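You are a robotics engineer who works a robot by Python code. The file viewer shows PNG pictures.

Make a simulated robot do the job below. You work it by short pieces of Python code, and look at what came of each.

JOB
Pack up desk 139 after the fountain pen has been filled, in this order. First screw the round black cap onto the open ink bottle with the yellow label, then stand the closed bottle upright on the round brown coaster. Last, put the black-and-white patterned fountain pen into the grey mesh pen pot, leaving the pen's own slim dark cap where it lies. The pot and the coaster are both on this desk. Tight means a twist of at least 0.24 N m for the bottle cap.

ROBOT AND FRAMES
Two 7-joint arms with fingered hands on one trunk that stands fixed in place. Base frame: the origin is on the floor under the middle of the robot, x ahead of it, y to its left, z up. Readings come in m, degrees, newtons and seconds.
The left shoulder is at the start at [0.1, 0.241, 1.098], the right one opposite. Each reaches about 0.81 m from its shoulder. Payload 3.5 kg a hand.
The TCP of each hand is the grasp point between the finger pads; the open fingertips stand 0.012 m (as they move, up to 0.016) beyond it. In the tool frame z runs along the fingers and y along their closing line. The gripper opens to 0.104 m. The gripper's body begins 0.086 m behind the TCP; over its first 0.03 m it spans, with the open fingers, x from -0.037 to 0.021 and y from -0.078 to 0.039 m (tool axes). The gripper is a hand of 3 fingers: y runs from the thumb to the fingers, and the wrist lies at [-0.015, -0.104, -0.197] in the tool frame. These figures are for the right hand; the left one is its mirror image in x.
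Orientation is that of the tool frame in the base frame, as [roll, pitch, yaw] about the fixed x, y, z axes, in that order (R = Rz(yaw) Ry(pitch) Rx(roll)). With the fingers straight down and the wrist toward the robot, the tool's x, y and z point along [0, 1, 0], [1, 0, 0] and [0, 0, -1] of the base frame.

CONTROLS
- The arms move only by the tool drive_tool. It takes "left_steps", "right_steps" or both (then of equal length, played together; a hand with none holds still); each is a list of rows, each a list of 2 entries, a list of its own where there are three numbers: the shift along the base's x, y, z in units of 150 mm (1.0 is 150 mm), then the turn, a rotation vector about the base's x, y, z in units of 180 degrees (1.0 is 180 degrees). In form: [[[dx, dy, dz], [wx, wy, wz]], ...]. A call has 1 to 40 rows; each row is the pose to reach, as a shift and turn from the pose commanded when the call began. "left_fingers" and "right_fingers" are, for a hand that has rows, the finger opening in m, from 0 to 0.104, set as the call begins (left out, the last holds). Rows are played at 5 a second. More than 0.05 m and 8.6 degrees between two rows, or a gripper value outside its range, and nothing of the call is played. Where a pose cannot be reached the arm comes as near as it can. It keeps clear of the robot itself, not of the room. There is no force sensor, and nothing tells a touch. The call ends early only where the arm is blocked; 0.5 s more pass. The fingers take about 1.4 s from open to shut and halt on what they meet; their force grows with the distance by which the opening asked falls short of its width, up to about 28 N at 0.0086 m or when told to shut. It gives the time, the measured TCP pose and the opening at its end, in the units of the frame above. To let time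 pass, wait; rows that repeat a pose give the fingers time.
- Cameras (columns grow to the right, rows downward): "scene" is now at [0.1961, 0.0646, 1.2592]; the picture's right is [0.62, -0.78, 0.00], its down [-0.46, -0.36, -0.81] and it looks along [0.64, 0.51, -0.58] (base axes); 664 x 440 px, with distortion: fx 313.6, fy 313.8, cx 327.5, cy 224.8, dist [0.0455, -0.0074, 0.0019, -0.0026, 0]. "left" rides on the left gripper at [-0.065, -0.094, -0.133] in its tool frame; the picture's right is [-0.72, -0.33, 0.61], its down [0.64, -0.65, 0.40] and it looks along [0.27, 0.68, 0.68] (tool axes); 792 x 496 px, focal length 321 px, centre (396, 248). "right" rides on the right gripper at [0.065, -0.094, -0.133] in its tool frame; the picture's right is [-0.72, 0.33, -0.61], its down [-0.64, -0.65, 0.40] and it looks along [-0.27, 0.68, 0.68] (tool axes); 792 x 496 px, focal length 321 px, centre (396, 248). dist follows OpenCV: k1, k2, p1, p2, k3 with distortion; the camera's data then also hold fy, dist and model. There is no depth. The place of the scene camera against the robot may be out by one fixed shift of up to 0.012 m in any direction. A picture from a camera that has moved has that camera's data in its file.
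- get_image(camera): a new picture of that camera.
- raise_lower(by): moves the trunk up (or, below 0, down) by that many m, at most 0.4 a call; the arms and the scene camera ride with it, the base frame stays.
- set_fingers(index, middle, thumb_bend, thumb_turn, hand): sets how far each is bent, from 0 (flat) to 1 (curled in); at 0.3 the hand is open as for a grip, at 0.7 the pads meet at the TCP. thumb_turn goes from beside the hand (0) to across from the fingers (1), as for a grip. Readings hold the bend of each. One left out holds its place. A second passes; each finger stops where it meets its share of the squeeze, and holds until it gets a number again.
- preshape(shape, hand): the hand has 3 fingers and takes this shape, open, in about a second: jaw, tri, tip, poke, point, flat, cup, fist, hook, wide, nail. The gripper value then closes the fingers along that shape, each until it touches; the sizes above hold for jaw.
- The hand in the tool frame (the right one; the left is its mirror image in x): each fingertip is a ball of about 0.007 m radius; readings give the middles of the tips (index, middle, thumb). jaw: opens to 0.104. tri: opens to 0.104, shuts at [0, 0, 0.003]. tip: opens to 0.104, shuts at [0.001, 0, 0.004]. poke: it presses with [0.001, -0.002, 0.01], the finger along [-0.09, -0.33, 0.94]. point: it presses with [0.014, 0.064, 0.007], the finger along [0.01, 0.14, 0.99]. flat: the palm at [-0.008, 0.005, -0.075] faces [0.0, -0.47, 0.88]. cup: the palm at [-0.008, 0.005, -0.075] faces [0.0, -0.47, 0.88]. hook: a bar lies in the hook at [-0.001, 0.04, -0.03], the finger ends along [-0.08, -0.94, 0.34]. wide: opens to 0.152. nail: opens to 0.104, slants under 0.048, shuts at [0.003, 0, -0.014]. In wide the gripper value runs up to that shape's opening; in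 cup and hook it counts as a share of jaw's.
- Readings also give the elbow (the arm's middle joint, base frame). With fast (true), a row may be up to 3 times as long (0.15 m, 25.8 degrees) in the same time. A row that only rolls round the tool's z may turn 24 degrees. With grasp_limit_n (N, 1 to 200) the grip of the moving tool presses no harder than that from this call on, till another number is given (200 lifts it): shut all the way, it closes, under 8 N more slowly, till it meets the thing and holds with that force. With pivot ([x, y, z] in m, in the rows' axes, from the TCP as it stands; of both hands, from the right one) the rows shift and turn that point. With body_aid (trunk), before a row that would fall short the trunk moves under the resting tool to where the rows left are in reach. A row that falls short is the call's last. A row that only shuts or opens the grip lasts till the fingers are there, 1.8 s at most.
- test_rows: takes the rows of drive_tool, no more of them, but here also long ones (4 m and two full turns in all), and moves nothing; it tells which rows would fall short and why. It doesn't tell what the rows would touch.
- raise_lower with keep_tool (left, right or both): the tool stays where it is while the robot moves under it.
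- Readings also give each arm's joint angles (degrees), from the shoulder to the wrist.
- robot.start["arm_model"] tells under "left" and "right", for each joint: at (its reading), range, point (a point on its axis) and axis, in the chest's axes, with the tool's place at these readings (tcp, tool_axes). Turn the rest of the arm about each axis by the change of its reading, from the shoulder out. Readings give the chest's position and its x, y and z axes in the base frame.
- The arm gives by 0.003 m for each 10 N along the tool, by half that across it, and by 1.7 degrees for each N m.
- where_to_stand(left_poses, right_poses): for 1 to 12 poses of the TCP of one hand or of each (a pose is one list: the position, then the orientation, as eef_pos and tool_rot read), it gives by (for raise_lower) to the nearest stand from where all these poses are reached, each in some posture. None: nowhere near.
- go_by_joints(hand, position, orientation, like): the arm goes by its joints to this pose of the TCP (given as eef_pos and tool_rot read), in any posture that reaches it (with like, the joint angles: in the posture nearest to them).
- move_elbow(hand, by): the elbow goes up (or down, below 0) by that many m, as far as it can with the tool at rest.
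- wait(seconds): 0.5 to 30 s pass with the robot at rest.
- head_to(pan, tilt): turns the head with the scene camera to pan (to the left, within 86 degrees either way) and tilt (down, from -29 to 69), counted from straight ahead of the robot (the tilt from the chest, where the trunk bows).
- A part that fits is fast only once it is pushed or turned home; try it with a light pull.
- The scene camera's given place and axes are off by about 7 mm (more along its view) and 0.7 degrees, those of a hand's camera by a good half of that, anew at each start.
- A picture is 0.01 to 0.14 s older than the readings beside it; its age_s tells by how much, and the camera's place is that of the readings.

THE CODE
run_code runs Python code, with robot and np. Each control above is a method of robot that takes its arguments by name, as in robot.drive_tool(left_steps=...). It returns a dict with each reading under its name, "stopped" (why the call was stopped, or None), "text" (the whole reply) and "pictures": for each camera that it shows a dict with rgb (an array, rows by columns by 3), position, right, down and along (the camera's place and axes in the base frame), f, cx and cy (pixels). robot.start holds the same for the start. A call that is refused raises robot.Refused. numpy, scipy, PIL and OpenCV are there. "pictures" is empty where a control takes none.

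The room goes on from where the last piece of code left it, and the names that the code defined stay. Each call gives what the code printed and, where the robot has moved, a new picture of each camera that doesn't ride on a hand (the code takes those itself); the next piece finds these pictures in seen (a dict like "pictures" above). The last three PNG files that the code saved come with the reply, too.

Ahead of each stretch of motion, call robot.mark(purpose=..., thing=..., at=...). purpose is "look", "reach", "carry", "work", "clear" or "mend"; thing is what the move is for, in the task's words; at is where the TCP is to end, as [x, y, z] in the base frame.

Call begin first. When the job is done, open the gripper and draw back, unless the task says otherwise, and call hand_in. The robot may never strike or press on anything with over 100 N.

Request:
begin()

```text
The code runs in /workdir/runs/start0.
clock: 0.0
left_eef_pos: [0.3191, 0.4684, 1.1349]
left_tool_rot: [180.0, 0.0, 90.1]
left_width: 0.1036
left_shape: jaw
left_bend: [0.3, 0.3, 0.3, 0.97]
left_fingertips: [[-0.0052, 0.0571, 0.0037], [0.0113, 0.0585, 0.0045], [-0.0002, -0.0583, 0.002]]
left_joint angles: [-15.4, 82.2, 92.1, 115.9, 99.2, -115.2, 20.1]
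left_elbow: [0.0927, 0.5431, 1.0883]
right_eef_pos: [0.4695, 0.0615, 1.1499]
right_tool_rot: [-180.0, 0.0, 90.0]
right_width: 0.1035
right_shape: jaw
right_bend: [0.3, 0.3, 0.3, 0.97]
right_fingertips: [[0.0053, 0.0584, 0.0031], [-0.0108, 0.0592, 0.0046], [0.0003, -0.0596, 0.0025]]
right_joint angles: [134.2, 1.3, -75.5, 86.3, -96.9, 103.9, -96.6]
right_elbow: [0.353, -0.2187, 1.2645]
trunk travel left (down, up): [-0.197, 0.557]
chest position: [0.0802, 0.0002, 1.1026]
chest axes: [[0.9744, 0.0004, -0.225], [-0.0004, 1.0, 0.0], [0.225, 0.0001, 0.9744]]
head pan, tilt: [38.3, 35.5]
at 0 s; pictures: scene
```

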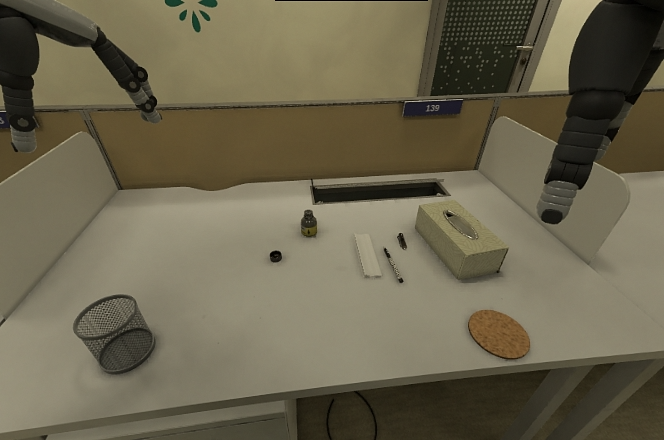

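```python
from PIL import Image
import cv2, json
s=robot.start
for k,v in s.items():
    if k not in('pictures','text'): print(k, v)
p=s['pictures']['scene']
print({k:v for k,v in p.items() if k!='rgb'})
im=Image.fromarray(p['rgb']); im.resize((1992,1320),Image.LANCZOS).save('a.png')
im.crop((250,190,430,300)).resize((1440,880),Image.LANCZOS).save('b.png')
```

```text
stopped None
clock 0.0
left_eef_pos [0.3191, 0.4684, 1.1349]
left_tool_rot [180.0, 0.0, 90.1]
left_width 0.1036
left_shape jaw
left_bend [0.3, 0.3, 0.3, 0.97]
left_fingertips [[-0.0052, 0.0571, 0.0037], [0.0113, 0.0585, 0.0045], [-0.0002, -0.0583, 0.002]]
left_joint angles [-15.4, 82.2, 92.1, 115.9, 99.2, -115.2, 20.1]
left_elbow [0.0927, 0.5431, 1.0883]
right_eef_pos [0.4695, 0.0615, 1.1499]
right_tool_rot [-180.0, 0.0, 90.0]
right_width 0.1035
right_shape jaw
right_bend [0.3, 0.3, 0.3, 0.97]
right_fingertips [[0.0053, 0.0584, 0.0031], [-0.0108, 0.0592, 0.0046], [0.0003, -0.0596, 0.0025]]
right_joint angles [134.2, 1.3, -75.5, 86.3, -96.9, 103.9, -96.6]
right_elbow [0.353, -0.2187, 1.2645]
trunk travel left (down, up) [-0.197, 0.557]
chest position [0.0802, 0.0002, 1.1026]
chest axes [[0.9744, 0.0004, -0.225], [-0.0004, 1.0, 0.0], [0.225, 0.0001, 0.9744]]
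head pan, tilt [38.3, 35.5]
arm_model {'left': {'at': [-15.42, 82.2, 92.11, 115.95, 99.15, -115.17, 20.13], 'range': [[-66.0, 170.0], [-23.0, 147.0], [-147.0, 147.0], [2.0, 144.0], [-164.0, 164.0], [-115.0, 115.0], [-172.0, 172.0]], 'point': [[0.02, 0.1735, 0.0], [0.02, 0.2405, 0.0], [0.0167, 0.3302, -0.0118], [0.0157, 0.5432, -0.0117], [0.0372, 0.5428, 0.0793], [0.079, 0.4838, 0.2543], [0.1211, 0.4838, 0.219]], 'axis': [[0.0, -1.0, 0.0], [0.964, 0.0, -0.2658], [0.0361, -0.9908, 0.1308], [0.9731, 0.005, -0.2305], [-0.2205, 0.3116, -0.9243], [-0.2211, -0.9389, -0.2638], [-0.766, -0.0002, 0.6428]], 'slides': [False, False, False, False, False, False, False], 'tcp': [0.2251, 0.4687, 0.0856], 'tool_axes': [[-0.0002, 1.0, 0.0001], [0.9744, 0.0002, 0.2249], [0.2249, 0.0002, -0.9744]]}, 'right': {'at': [134.23, 1.32, -75.52, 86.34, -96.86, 103.85, -96.56], 'range': [[-66.0, 170.0], [-23.0, 147.0], [-147.0, 147.0], [2.0, 144.0], [-164.0, 164.0], [-115.0, 115.0], [-172.0, 172.0]], 'point': [[0.02, -0.1735, 0.0], [0.02, -0.2405, 0.0], [0.0848, -0.2426, 0.0631], [0.2315, -0.2197, 0.2159], [0.2423, -0.1362, 0.2568], [0.2211, 0.0464, 0.302], [0.2632, 0.0464, 0.2667]], 'axis': [[0.0, -1.0, 0.0], [0.6975, 0.0, -0.7166], [0.7164, -0.023, 0.6973], [-0.6795, -0.25, 0.6898], [-0.1124, 0.9645, 0.2389], [-0.6386, 0.114, -0.761], [0.766, 0.0003, -0.6428]], 'slides': [False, False, False, False, False, False, False], 'tcp': [0.3672, 0.0616, 0.1333], 'tool_axes': [[-0.0003, 1.0, 0.0], [0.9744, 0.0003, 0.2249], [0.2249, 0.0001, -0.9744]]}}
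{'position': array([0.1961, 0.0646, 1.2592]), 'right': array([ 0.62  , -0.7846,  0.    ]), 'down': array([-0.4551, -0.3597, -0.8145]), 'along': array([ 0.6391,  0.505 , -0.5801]), 'f': 313.6, 'cx': 327.5, 'cy': 224.8, 'fy': 313.8, 'dist': array([ 0.0455, -0.0074,  0.0019, -0.0026,  0.    ]), 'model': 'radial', 'age_s': 0.036}
at 0 s; pictures: a.png, b.png
```

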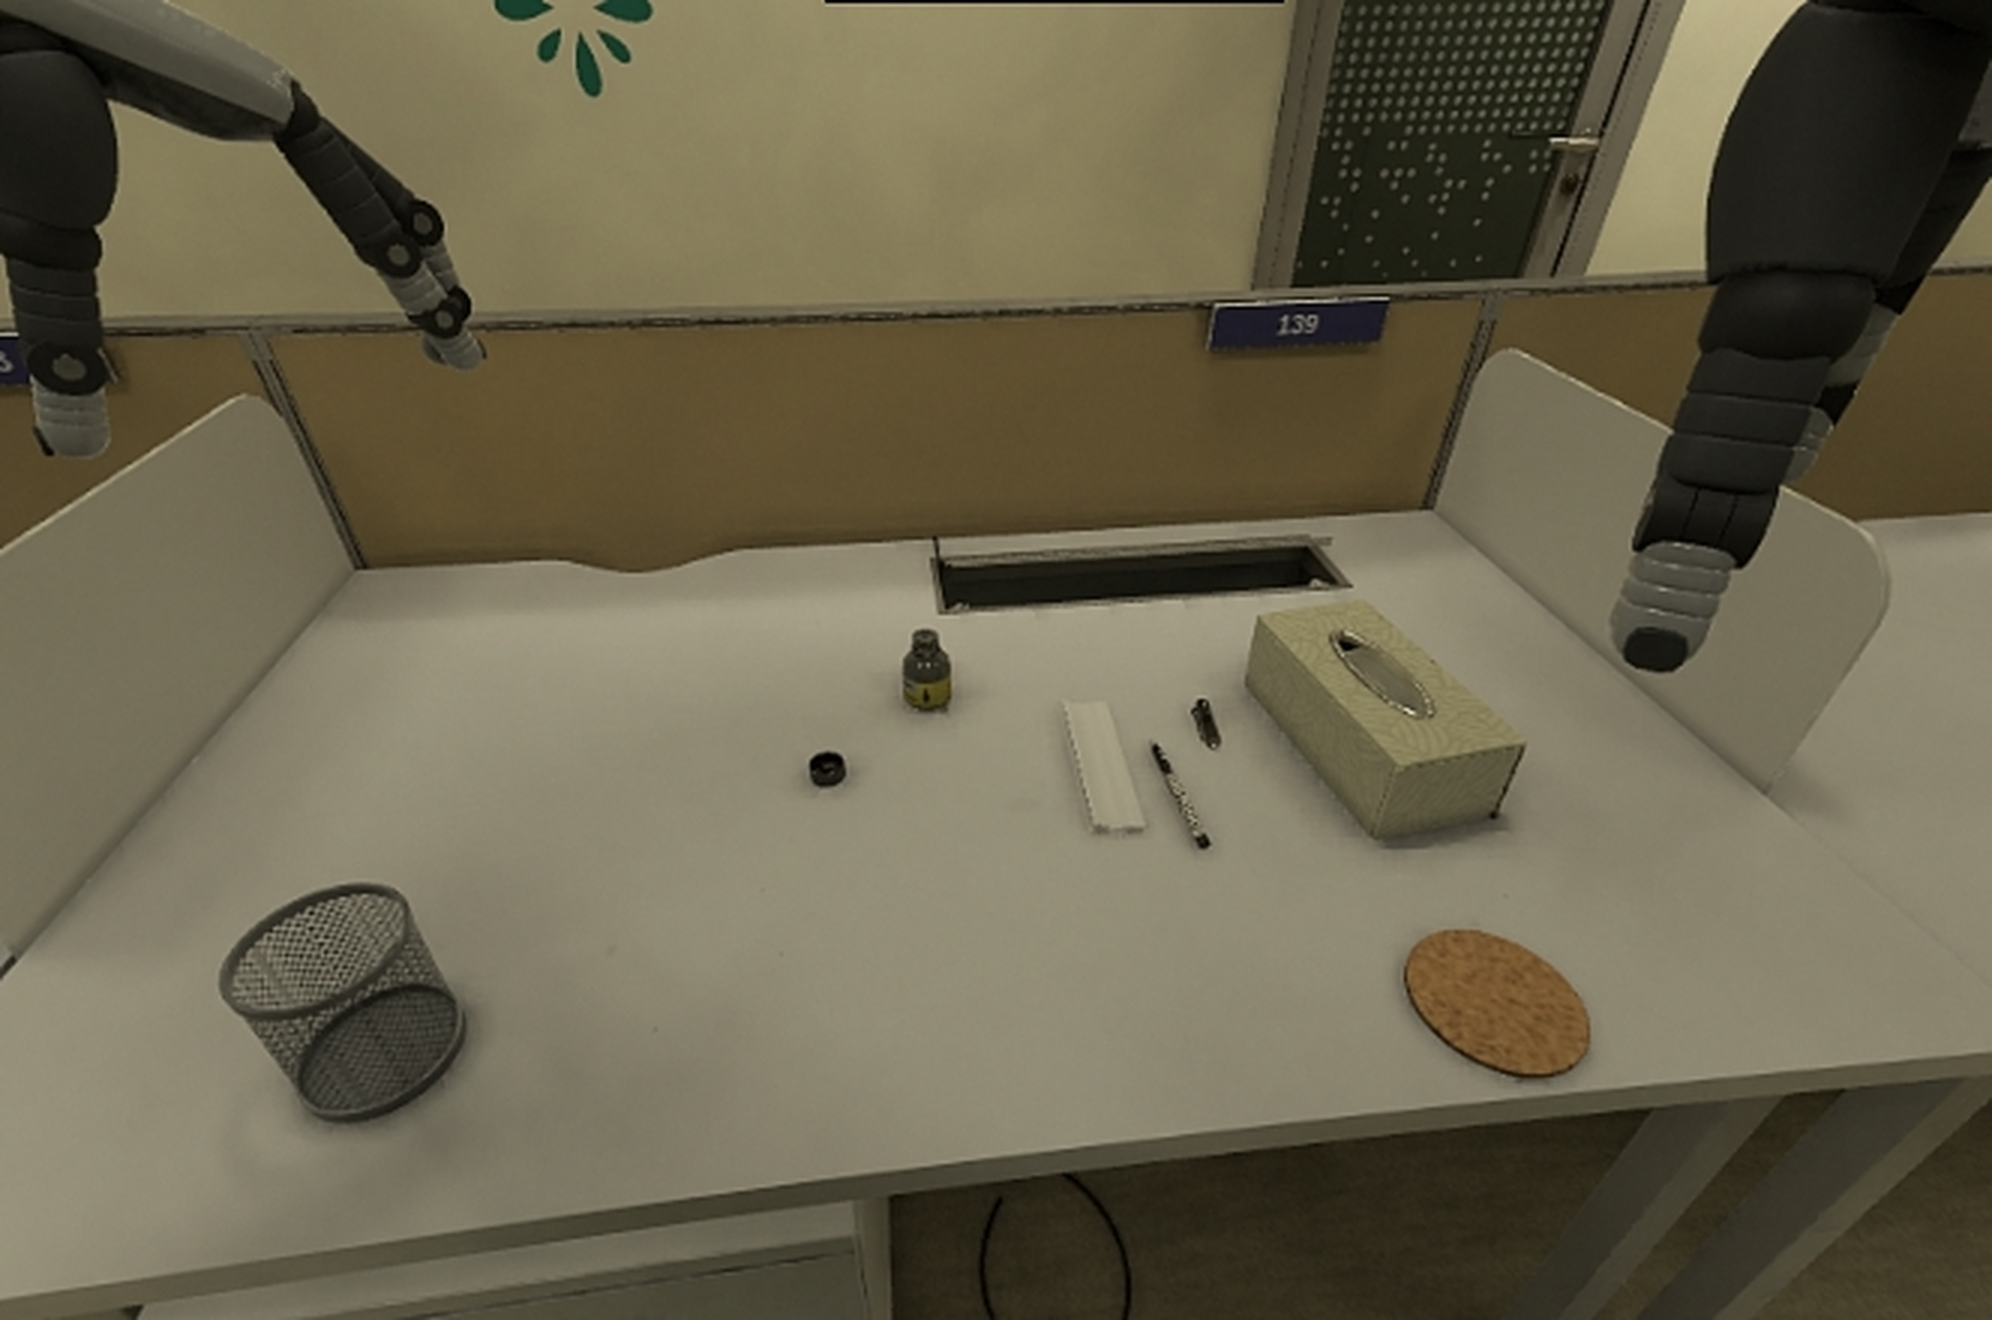

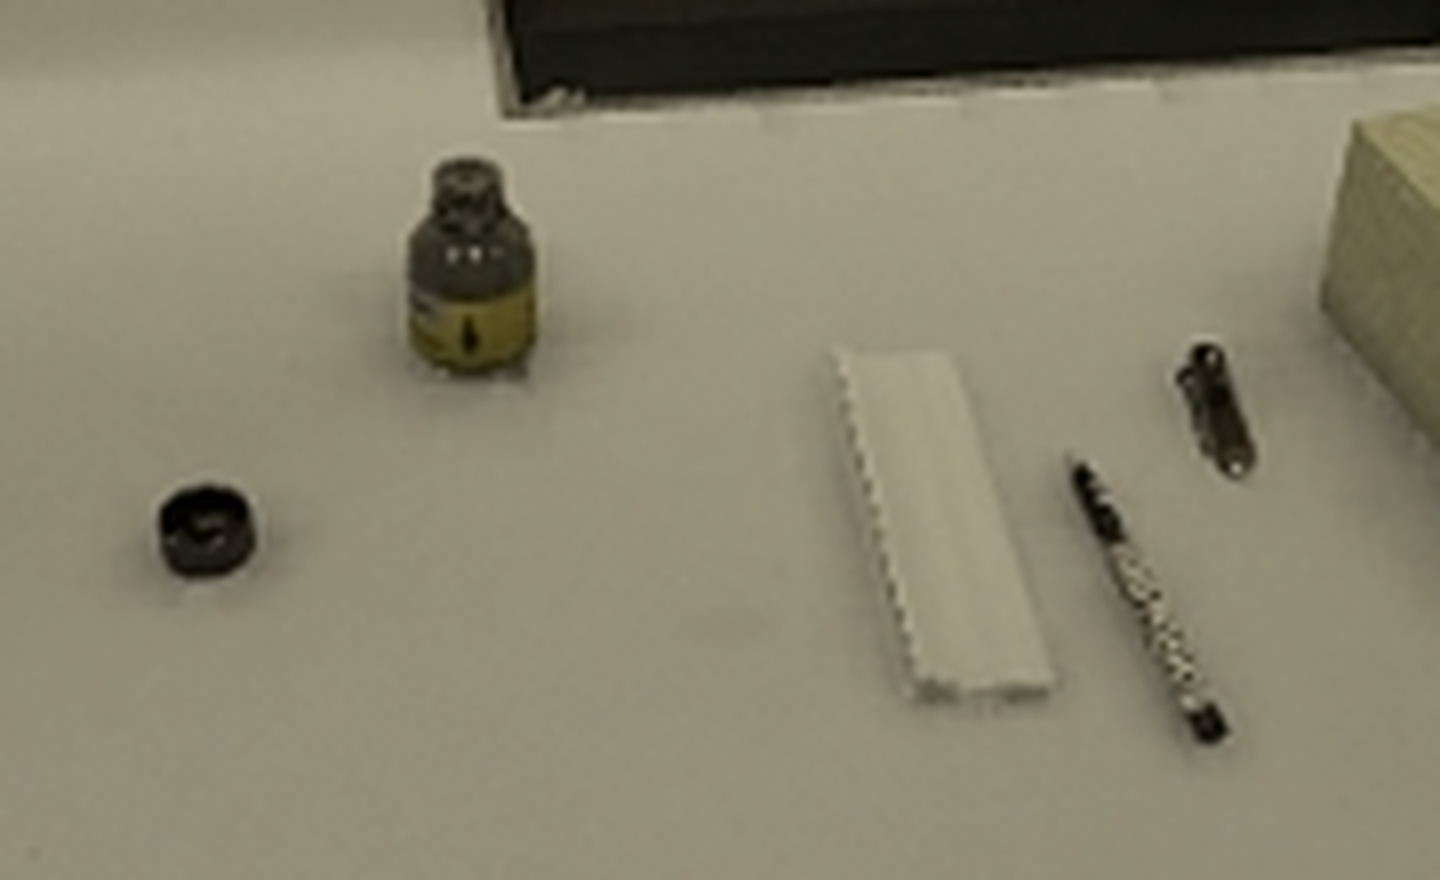

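```python
P0={'scene':p}
for c in('left','right'):
    r=robot.get_image(camera=c)
    q=r['pictures'][c]; P0[c]=q
    print({k:v for k,v in q.items() if k!='rgb'})
    Image.fromarray(q['rgb']).resize((1584,992),Image.LANCZOS).save(c+'.png')
print(r['text'])
```

```text
{'position': array([0.2264, 0.4028, 1.2681]), 'right': array([-0.3245, -0.7204, -0.613 ]), 'down': array([-0.6542,  0.6389, -0.4047]), 'along': array([ 0.6832,  0.2698, -0.6786]), 'f': 321.1, 'cx': 396.0, 'cy': 248.0, 'age_s': 0.043}
{'position': array([0.3741, 0.1257, 1.2827]), 'right': array([ 0.3277, -0.7192,  0.6128]), 'down': array([-0.6521, -0.6415, -0.4041]), 'along': array([ 0.6837, -0.2671, -0.6791]), 'f': 321.1, 'cx': 396.0, 'cy': 248.0, 'age_s': 0.016}
taken
at 0 s; pictures: left.png, right.png
```

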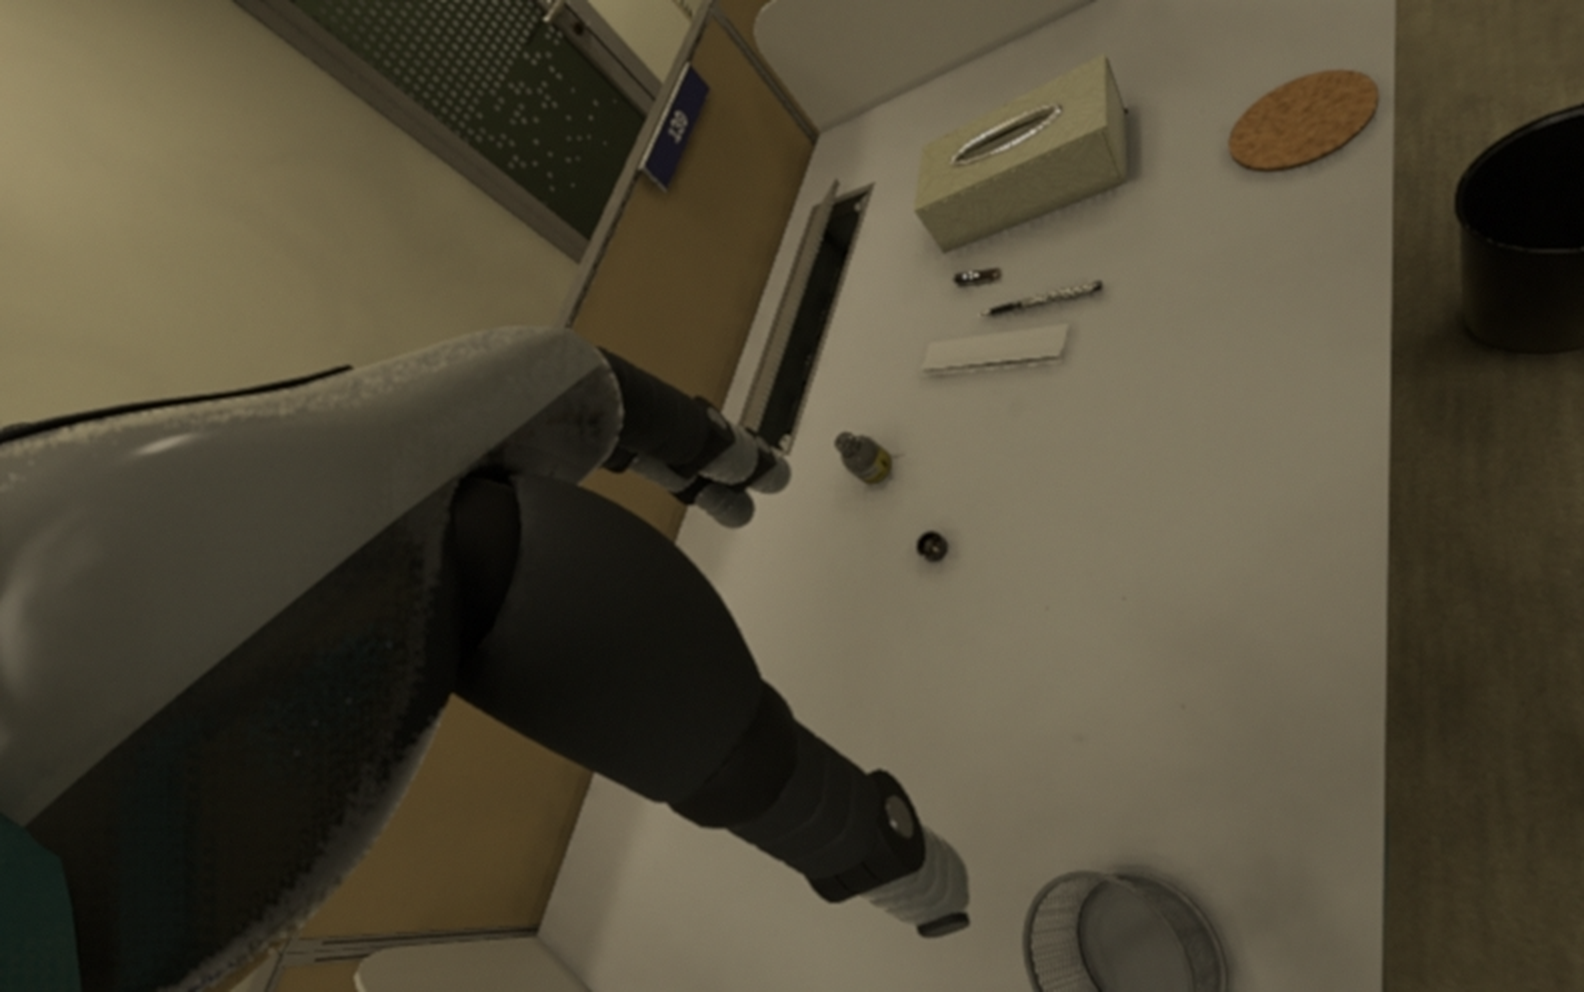

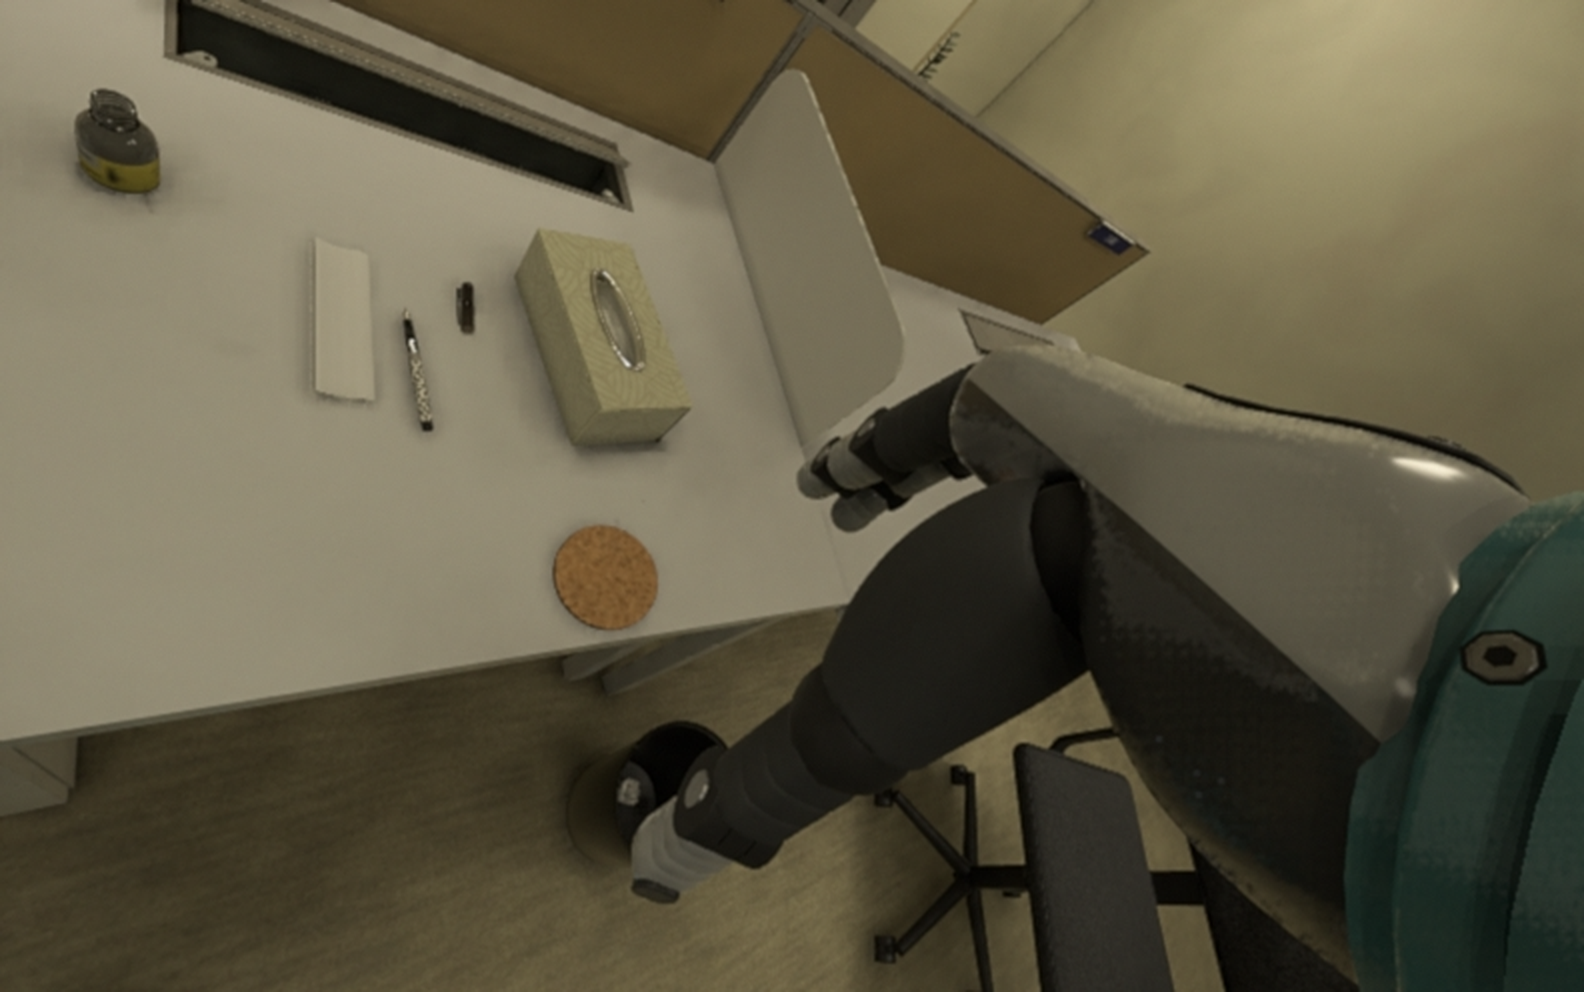

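```python
def ray(c,u,v):
    if 'dist' in c:
        K=np.array([[c['f'],0,c['cx']],[0,c.get('fy',c['f']),c['cy']],[0,0,1]])
        x,y=cv2.undistortPoints(np.array([[[u,v]]],float),K,np.array(c['dist']))[0,0]
    else: x,y=(u-c['cx'])/c['f'],(v-c['cy'])/c['f']
    d=np.array(c['right'])*x+np.array(c['down'])*y+np.array(c['along'])
    return np.array(c['position']),d/np.linalg.norm(d)
def proj(c,P):
    P=np.atleast_2d(P)-np.array(c['position'])
    M=np.array([c['right'],c['down'],c['along']]).T
    Q=np.linalg.solve(M,P.T).T
    K=np.array([[c['f'],0,c['cx']],[0,c.get('fy',c['f']),c['cy']],[0,0,1]])
    return cv2.projectPoints(Q,np.zeros(3),np.zeros(3),K,np.array(c.get('dist',np.zeros(5))))[0][:,0]
def tri(obs):
    A=np.zeros((3,3));b=np.zeros(3);R=[]
    for c,u,v in obs:
        o,d=ray(c,u,v);M=np.eye(3)-np.outer(d,d);A+=M;b+=M@o;R.append((o,M))
    X=np.linalg.solve(A,b)
    return X,[round(float(np.linalg.norm(M@(X-o))),4) for o,M in R]
def onz(c,u,v,z):
    o,d=ray(c,u,v);return o+d*(z-o[2])/d[2]
from PIL import ImageDraw
def crop(c,u,v,w,h=None,sc=8,gain=1.0,grid=10,gam=1.0):
    h=h or w
    x0,y0=int(round(u-w/2)),int(round(v-h/2))
    a=np.clip(((c['rgb']/255.)**gam)*gain*255,0,255).astype(np.uint8)
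    im=Image.fromarray(a).crop((x0,y0,x0+w,y0+h)).resize((w*sc,h*sc),Image.BICUBIC)
    d=ImageDraw.Draw(im)
    if grid:
        for x in range(x0,x0+w):
            if x%grid==0: X=(x-x0+.5)*sc; d.line([X,0,X,8],fill='red'); d.text((X+2,8),str(x),fill='red')
        for y in range(y0,y0+h):
            if y%grid==0: Y=(y-y0+.5)*sc; d.line([0,Y,8,Y],fill='red'); d.text((10,Y-5),str(y),fill='red')
    im.info['o']=(x0,y0,sc)
    return im
def mosaic(ims,name,cols=3):
    W=max(i.size[0] for i in ims);H=max(i.size[1] for i in ims)
    n=len(ims);rows=(n+cols-1)//cols
    M=Image.new('RGB',(W*min(cols,n),H*rows))
    for k,i in enumerate(ims): M.paste(i,((k%cols)*W,(k//cols)*H))
    M.save(name)
S,L,R_=P0['scene'],P0['left'],P0['right']
mosaic([crop(S,276,256,40,sc=14,gain=1.3,gam=.6),crop(L,466,273,40,sc=14,gain=1.3,gam=.6),crop(S,308,224,40,sc=14,gain=1.3,gam=.7),crop(L,432,229,40,sc=14,gain=1.3,gam=.7),crop(R_,58,70,70,sc=8,gain=1.3,gam=.7)],'a.png')
mosaic([crop(S,393,262,70,sc=8,gain=1.3),crop(L,520,150,70,sc=8,gain=1.3),crop(R_,210,185,70,sc=8,gain=1.3)],'b.png')
print('coaster',tri([(S,499,334),(L,651.5,60),(R_,303,288.5)]))
print('pen end',tri([(S,401,280.5),(L,549,143),(R_,213,213)]))
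print('pen tip',tri([(S,384,247.5),(L,492,157),(R_,203,155)]))
print('cap',tri([(S,275.5,256),(L,466,273)]))
print('mouth',tri([(S,308,212),(L,422,220),(R_,56,51)]))
print('tissue corner',tri([(S,464.5,254.7),(L,554,62),(R_,301,204.5)]))
print('tray corner',tri([(S,313.5,204),(L,395,227),(R_,83,28)]))
```

```text
coaster (array([0.65658785, 0.04402615, 0.77507513]), [0.0027, 0.0016, 0.0036])
pen end (array([0.66641497, 0.23623539, 0.77403976]), [0.0013, 0.0018, 0.0013])
pen tip (array([0.74160953, 0.31913567, 0.77288541]), [0.0023, 0.0027, 0.0027])
cap (array([0.54991801, 0.4962665 , 0.78281199]), [0.0005, 0.0005])
mouth (array([0.67948085, 0.50190696, 0.83127081]), [0.0057, 0.0022, 0.0054])
tissue corner (array([0.73888516, 0.1448774 , 0.84634581]), [0.0016, 0.0014, 0.0017])
tray corner (array([0.78905529, 0.58037537, 0.76936215]), [0.0063, 0.0034, 0.0057])
at 0 s; pictures: a.png, b.png
```

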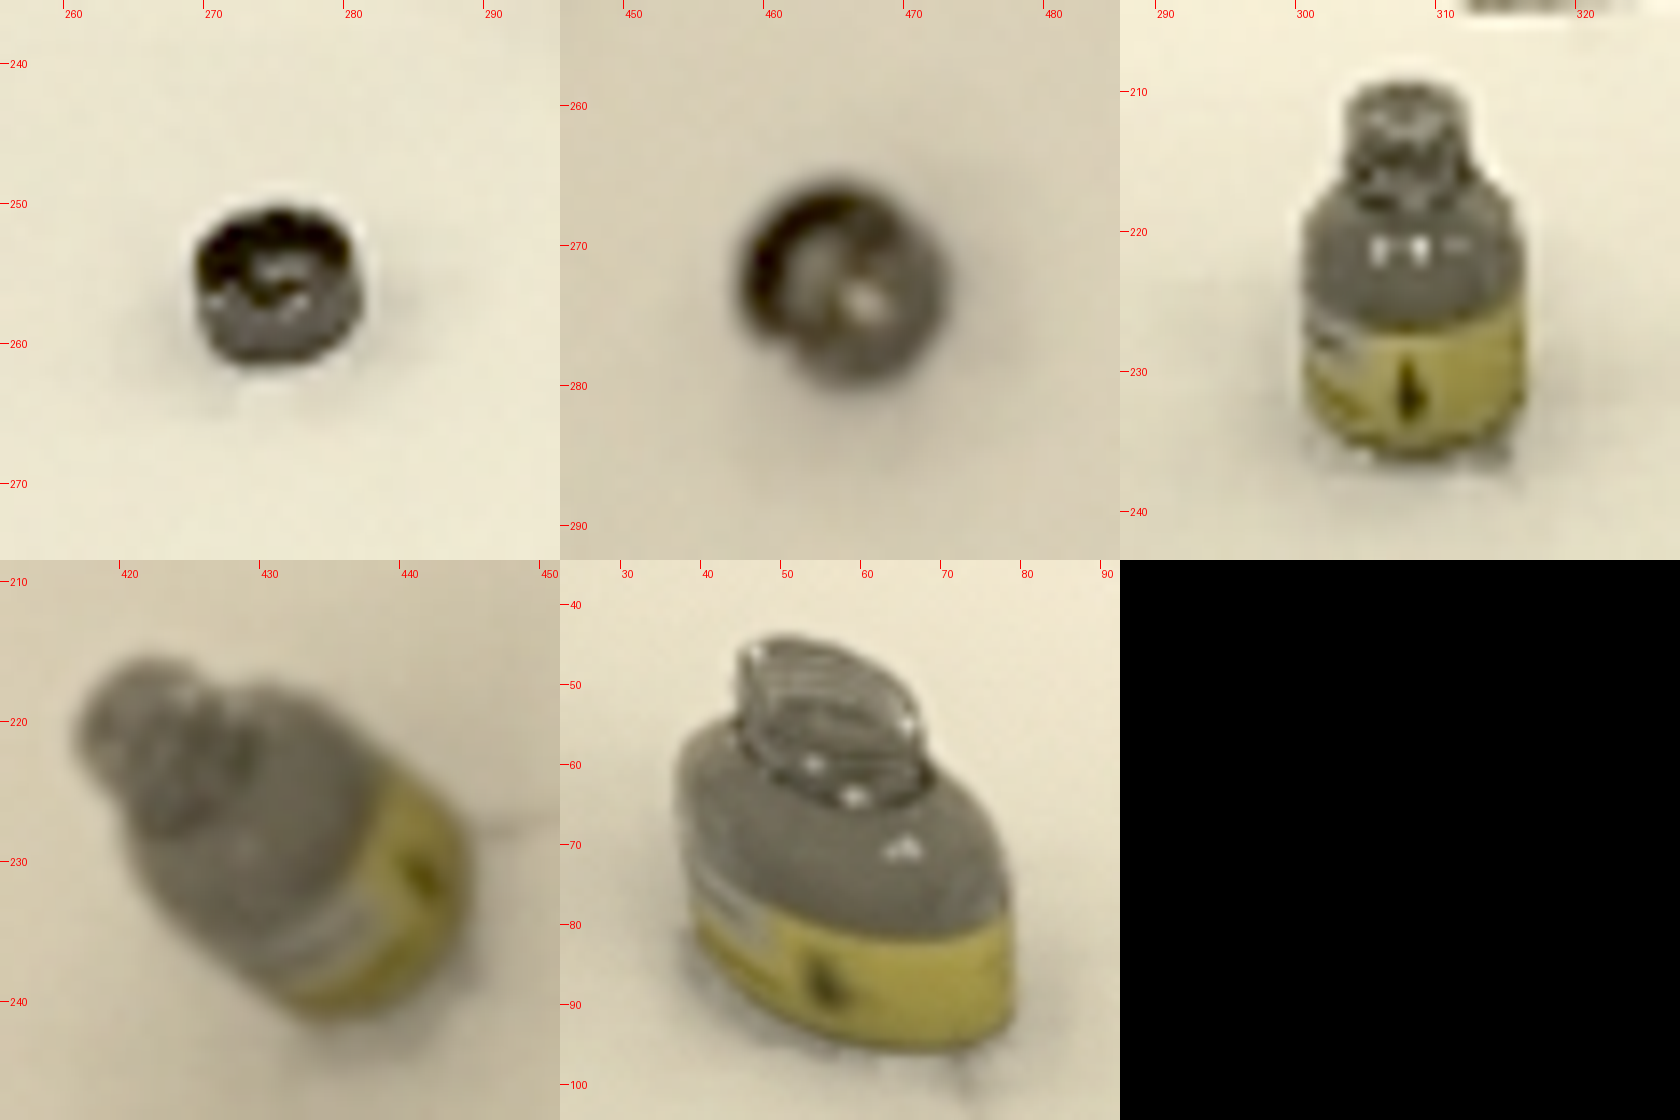

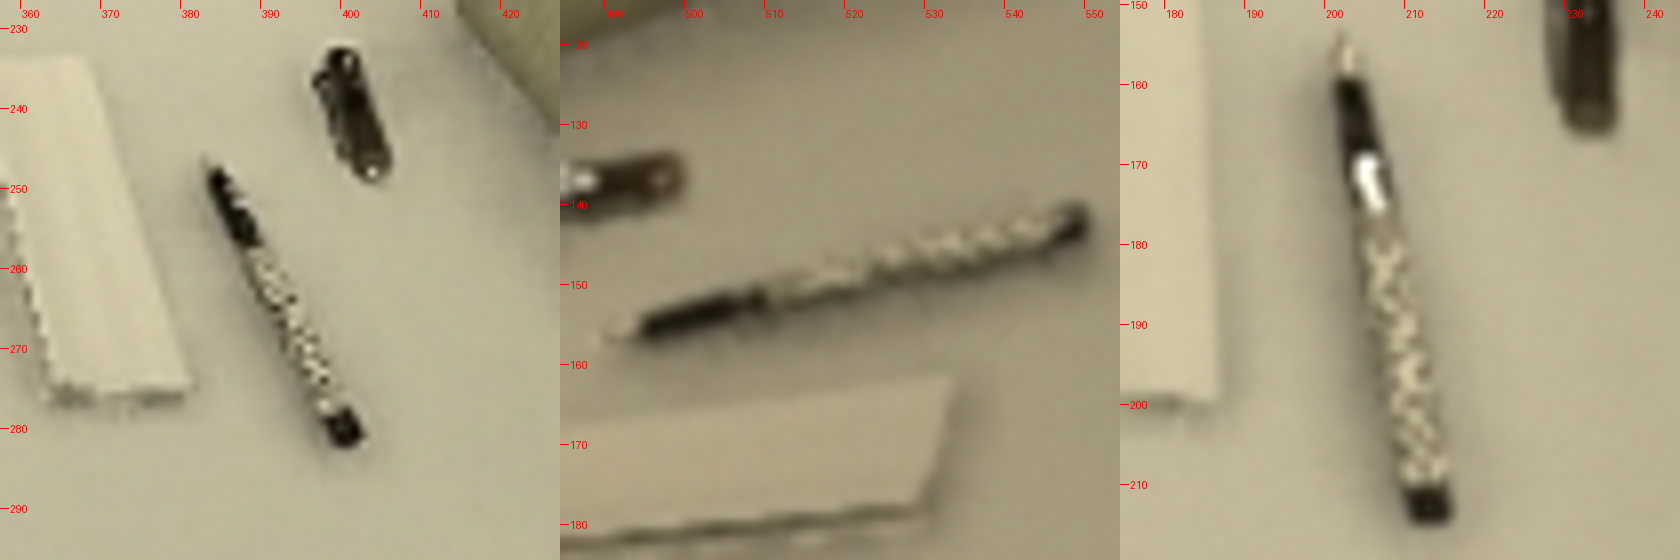

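```python
np.set_printoptions(precision=4,suppress=True,linewidth=160)
Z=0.77
for n,(u,v) in dict(frontL=(0,432),frontR=(663,352),backL=(120,190),backR=(478,170),sideR=(590,264),sideL=(4,318),potbase=(127,351),towel1=(354.5,234),towel2=(369,234),towel3=(381,275.5),towel4=(364,276),pencap1=(400,234),pencap2=(404,248),tis1=(415,227),tis2=(459,279),tis3=(499,272),bottle=(308.3,232)).items():
    print(n,onz(S,u,v,Z))
print('pot rim',tri([(S,105.5,316.5),(L,555,480)]))
from scipy.spatial.transform import Rotation as Rot
def rpy(Rm): return Rot.from_matrix(Rm).as_euler('xyz',degrees=True)
def Rm_(r): return Rot.from_euler('xyz',r,degrees=True).as_matrix()
for yaw in(0,30,60,90,120,150,180):
    print(yaw,robot.where_to_stand(left_poses=[[0.68,0.5,0.81,180,0,yaw]])['text'])
print(robot.where_to_stand(right_poses=[[0.68,0.5,0.80,130,0,140]]))
```

```text
frontL [0.0811 0.5389 0.77  ]
frontR [ 0.7981 -0.1776  0.77  ]
backL [0.4829 1.1126 0.77  ]
backR [1.3268 0.2804 0.77  ]
sideR [ 0.9836 -0.0661  0.77  ]
sideL [0.1361 0.7746 0.77  ]
potbase [0.2376 0.5285 0.77  ]
towel1 [0.7462 0.4104 0.77  ]
towel2 [0.7694 0.381  0.77  ]
towel3 [0.6578 0.2801 0.77  ]
towel4 [0.6334 0.3084 0.77  ]
pencap1 [0.8191 0.3184 0.77  ]
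pencap2 [0.7744 0.2842 0.77  ]
tis1 [0.8716 0.3017 0.77  ]
tis2 [0.7534 0.1438 0.77  ]
tis3 [0.8296 0.0833 0.77  ]
bottle [0.6787 0.5097 0.77  ]
pot rim (array([0.2394, 0.5211, 0.8663]), [0.0027, 0.0027])
0 by: None
30 by: None
60 by: None
90 by: -0.1
120 by: -0.1
150 by: -0.1
180 by: -0.1
{'stopped': None, 'text': 'by: None', 'by': None, 'pictures': {}}
at 0 s; pictures: scene
```

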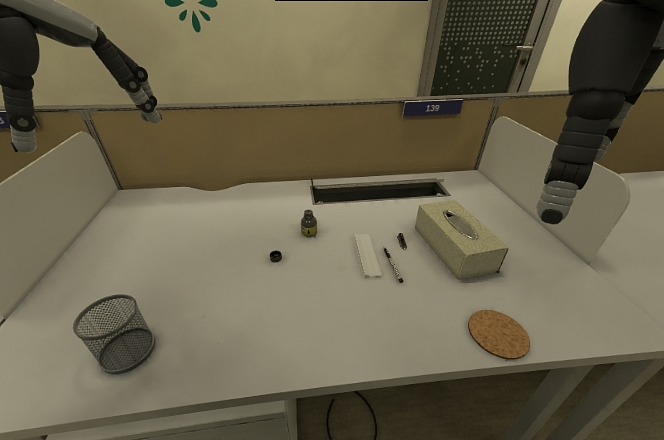

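```python
from scipy.optimize import least_squares
AM=s['arm_model']
ST=dict(s)
def chest(st):
    return np.array(st['chest position']),np.array(st['chest axes']).T
def rod(a,t):
    K=np.array([[0,-a[2],a[1]],[a[2],0,-a[0]],[-a[1],a[0],0]]);return np.eye(3)+np.sin(t)*K+(1-np.cos(t))*K@K
def fk(h,q,ch,full=False):
    m=AM[h];Rr=np.eye(3);t=np.zeros(3);pts=[]
    for i in range(7):
        a=np.array(m['axis'][i]);a=a/np.linalg.norm(a);pp=np.array(m['point'][i])
        pts.append(ch[0]+ch[1]@(Rr@pp+t))
        Ri=rod(a,np.radians(q[i]-m['at'][i]))
        t=Rr@(pp-Ri@pp)+t;Rr=Rr@Ri
    P=ch[0]+ch[1]@(Rr@np.array(m['tcp'])+t);Ro=ch[1]@Rr@np.array(m['tool_axes']).T
    return (P,Ro,np.array(pts)) if full else (P,Ro)
CH=chest(s)
for h in('left','right'):
    P,Ro,pts=fk(h,s[h+'_joint angles'],CH,True);print(P,rpy(Ro));print(pts)
    print('in tool',(pts[4:]-P)@Ro)
def ik(h,P,Ro,q0,ch,w=0.02):
    rg=np.array(AM[h]['range']);lo,hi=rg[:,0]+2,rg[:,1]-2
    q0=np.clip(q0,lo+.01,hi-.01)
    def f(q):
        p_,r_=fk(h,q,ch)
        return np.r_[(p_-P)*1000,Rot.from_matrix(r_@Ro.T).as_rotvec()*200,w*(q-q0)]
    r=least_squares(f,q0,bounds=(lo,hi),max_nfev=60)
    return r.x,np.linalg.norm(r.fun[:6])
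def rows_for(path,P0_,R0_):
    return [[list(map(float,(np.array(P)-P0_)/0.15)),list(map(float,Rot.from_matrix(Ro@R0_.T).as_rotvec()/np.pi))] for P,Ro in path]
CMD={h:(np.array(s[h+'_eef_pos']),Rm_(s[h+'_tool_rot'])) for h in('left','right')}
def down(yaw): return Rm_([180,0,yaw])
r=robot.test_rows(left_steps=rows_for([([0.5,0.49,0.97],down(110)),([0.68,0.505,0.9],down(120)),([0.68,0.505,0.8],down(120))],*CMD['left']))
print(r)
```

```text
[0.3185 0.469  1.1354] [-179.961     0.0307   89.9946]
[[0.0996 0.1737 1.0981]
 [0.0996 0.2407 1.0981]
 [0.0937 0.3304 1.0873]
 [0.0927 0.5434 1.0877]
 [0.1341 0.5431 1.1715]
 [0.2142 0.4843 1.3327]
 [0.2472 0.4843 1.2888]]
in tool [[ 0.074  -0.1844 -0.036 ]
 [ 0.0151 -0.1044 -0.1973]
 [ 0.0151 -0.0713 -0.1534]]
[0.4681 0.0619 1.1498] [-179.9877    0.0299   90.0264]
[[ 0.0998 -0.1733  1.0981]
 [ 0.0998 -0.2403  1.0981]
 [ 0.1771 -0.2423  1.145 ]
 [ 0.3545 -0.2193  1.2608]
 [ 0.3742 -0.1358  1.2982]
 [ 0.3637  0.0468  1.3471]
 [ 0.3968  0.0468  1.3032]]
in tool [[-0.1977 -0.094  -0.1483]
 [-0.0152 -0.1044 -0.1973]
 [-0.0152 -0.0713 -0.1534]]
{'stopped': None, 'text': 'every row is in reach\nleft fingertips at the last pose, as now bent (base frame): [[0.734, 0.529, 0.798], [0.726, 0.544, 0.797], [0.629, 0.476, 0.799]]', 'every row is in reach': '', 'left fingertips at the last pose, as now bent (base frame)': [[0.734, 0.529, 0.798], [0.726, 0.544, 0.797], [0.629, 0.476, 0.799]], 'pictures': {}}
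at 0 s; pictures: scene
```

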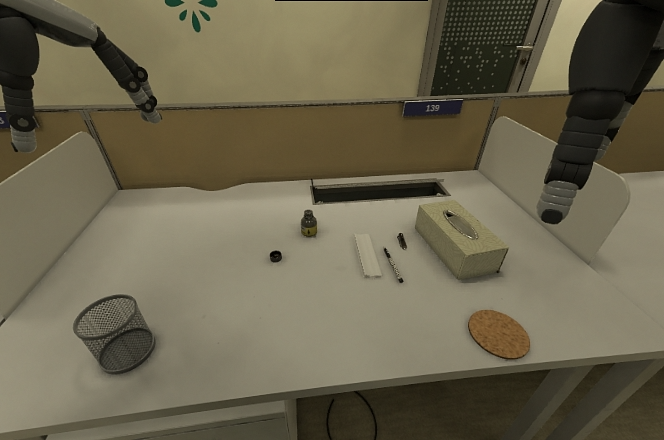

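```python
from scipy.spatial.transform import Slerp
from scipy.ndimage import gaussian_filter1d
def dense(start,wps,blend=0.03):
    # polyline in pose space, corners rounded; returns dense poses
    poses=[start]+[(np.array(P,float),Ro) for P,Ro in wps]
    Ps=[poses[0][0]];Qs=[Rot.from_matrix(poses[0][1]).as_quat()]
    for (Pa,Ra),(Pb,Rb) in zip(poses[:-1],poses[1:]):
        rv=Rot.from_matrix(Rb@Ra.T).as_rotvec()
        Ln=max(np.linalg.norm(Pb-Pa),np.linalg.norm(rv)*0.2,1e-4);n=max(int(Ln/0.001),2)
        for t in np.linspace(0,1,n+1)[1:]:
            Ps.append(Pa+(Pb-Pa)*t);q=(Rot.from_rotvec(rv*t)*Rot.from_matrix(Ra)).as_quat()
            Qs.append(q if q@Qs[-1]>0 else -q)
    X=np.c_[np.array(Ps),np.array(Qs)]
    if blend and len(wps)>1:
        k=min(int(blend/0.001*2),len(X)-1)
        Xe=np.r_[2*X[0]-X[k:0:-1],X,2*X[-1]-X[-2:-k-2:-1]]
        X=gaussian_filter1d(Xe,blend/0.001/2,axis=0,mode='nearest',truncate=3.5)[k:-k]
        X[0,:3]=Ps[0];X[-1,:3]=Ps[-1];X[0,3:]=Qs[0];X[-1,3:]=Qs[-1]
    return X
def timed(X,v=0.04,w=7.5,n=None,ramp=2.0):
    Rr=Rot.from_quat(X[:,3:])
    ds=np.maximum(np.linalg.norm(np.diff(X[:,:3],axis=0),axis=1)/v,np.degrees((Rr[1:]*Rr[:-1].inv()).magnitude())/w)+1e-9
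    Sx=np.r_[0,np.cumsum(ds)]
    if n is None: n=max(int(np.ceil(Sx[-1]+ramp)),2)
    rp=min(ramp,n/2)
    tt=np.linspace(0,n,n*50+1);vv=np.minimum(1,np.minimum(tt,n-tt)/max(rp,1e-6));c=np.r_[0,np.cumsum((vv[1:]+vv[:-1])/2)];c=c/c[-1]*Sx[-1]
    out=[]
    for sv in c[50::50]:
        x=np.array([np.interp(sv,Sx,X[:,j]) for j in range(7)])
        out.append((x[:3],Rot.from_quat(x[3:]).as_matrix()))
    return out
def plan(h,wps,v=0.04,w=7.5,blend=0.03,n=None,ramp=2.0,start=None):
    return timed(dense(start or CMD[h],wps,blend),v,w,n,ramp)
def meas(h): return np.array(ST[h+'_eef_pos']),Rm_(ST[h+'_tool_rot'])
def upd(r):
    for k,v in r.items():
        if k not in('pictures','text'): ST[k]=v
def show(hs=('left','right')):
    print('t',ST['clock'],'stopped',ST.get('stopped'),'chest',ST['chest position'])
    for h in hs:
        P,Ro=meas(h)
        print(h,ST[h+'_eef_pos'],ST[h+'_tool_rot'],'w',ST[h+'_width'],'err mm',np.round((P-CMD[h][0])*1000,1),'deg',np.round(np.degrees(Rot.from_matrix(Ro@CMD[h][1].T).as_rotvec()),2))
        print('   q',ST[h+'_joint angles'],'elbow',ST[h+'_elbow'],'tips',ST[h+'_fingertips'])
def steps(left,right):
    n=max(len(left or []),len(right or []));kw={}
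    for h,pa in(('left',left),('right',right)):
        if pa: kw[h+'_steps']=rows_for(list(pa)+[pa[-1]]*(n-len(pa)),*CMD[h])
    return kw
def test(left=None,right=None):
    r=robot.test_rows(**steps(left,right));print(r['text']);return r
def drive(left=None,right=None,**kw):
    r=robot.drive_tool(**steps(left,right),**kw);upd(r)
    for h,pa in(('left',left),('right',right)):
        if pa: CMD[h]=pa[-1]
    show([h for h,pa in(('left',left),('right',right)) if pa])
    if r['stopped']: print(r['text'])
    return r
def pic(c): return robot.get_image(camera=c)['pictures'][c]
def avgpic(c,n=4):
    ps=[pic(c) for _ in range(n)];q=dict(ps[-1]);q['rgb']=np.mean([x['rgb'] for x in ps],0).round().astype(np.uint8);return q
def save(c,name,sc=2,gam=0.8):
    a=(255*(c['rgb']/255.)**gam).astype(np.uint8)
    Image.fromarray(a).resize((a.shape[1]*sc,a.shape[0]*sc),Image.LANCZOS).save(name)
pa=plan('left',[([0.52,0.49,0.94],down(110))])
t=test(pa)
if 'every row is in reach' in t['text']:
    robot.mark(purpose='reach',thing='ink bottle and its cap',at=[0.52,0.49,0.94])
    r=drive(pa);print(r['text'])
    L1=avgpic('left');save(L1,'left.png')
    u,v=proj(L1,[0.55,0.496,0.78])[0];u2,v2=proj(L1,[0.68,0.505,0.8])[0]
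    mosaic([crop(L1,u,v,60,sc=12,gain=1.3,gam=.6),crop(L1,u2,v2,90,sc=8,gain=1.3,gam=.7)],'a.png')
```

```text
every row is in reach
left fingertips at the last pose, as now bent (base frame): [[0.577, 0.504, 0.938], [0.572, 0.521, 0.937], [0.465, 0.47, 0.939]]
t 2.5 stopped None chest [0.0802, 0.0002, 1.1026]
left [0.5219, 0.4914, 0.9414] [-180.0, -0.2, 109.7] w 0.1036 err mm [1.9 1.4 1.4] deg [ 0.19  0.07 -0.3 ]
   q [-36.8, 94.7, 55.0, 106.5, 69.2, -66.4, 44.6] elbow [0.1486, 0.5393, 1.1161] tips [[-0.0052, 0.0571, 0.0037], [0.0113, 0.0585, 0.0045], [-0.0002, -0.0583, 0.002]]
clock: 2.5
left_eef_pos: [0.5219, 0.4914, 0.9414]
left_tool_rot: [-180.0, -0.2, 109.7]
left_width: 0.1036
left_shape: jaw
left_bend: [0.3, 0.3, 0.3, 0.97]
left_fingertips: [[-0.0052, 0.0571, 0.0037], [0.0113, 0.0585, 0.0045], [-0.0002, -0.0583, 0.002]]
left_joint angles: [-36.8, 94.7, 55.0, 106.5, 69.2, -66.4, 44.6]
left_elbow: [0.1486, 0.5393, 1.1161]
right_eef_pos: [0.4695, 0.0614, 1.1499]
right_tool_rot: [-180.0, 0.0, 90.0]
right_width: 0.1035
right_shape: jaw
right_bend: [0.3, 0.3, 0.3, 0.97]
right_fingertips: [[0.0053, 0.0584, 0.0031], [-0.0108, 0.0592, 0.0046], [0.0003, -0.0596, 0.0025]]
right_joint angles: [134.2, 1.3, -75.5, 86.3, -96.9, 103.8, -96.6]
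right_elbow: [0.353, -0.2187, 1.2645]
left joints allow a turn about the tool's z of: [120.0, -150.0]
trunk travel left (down, up): [-0.197, 0.557]
chest position: [0.0802, 0.0002, 1.1026]
chest axes: [[0.9744, 0.0, -0.225], [0.0, 1.0, 0.0], [0.225, 0.0, 0.9744]]
head pan, tilt: [38.3, 35.5]
at 2 s; pictures: scene, left.png, a.png
```

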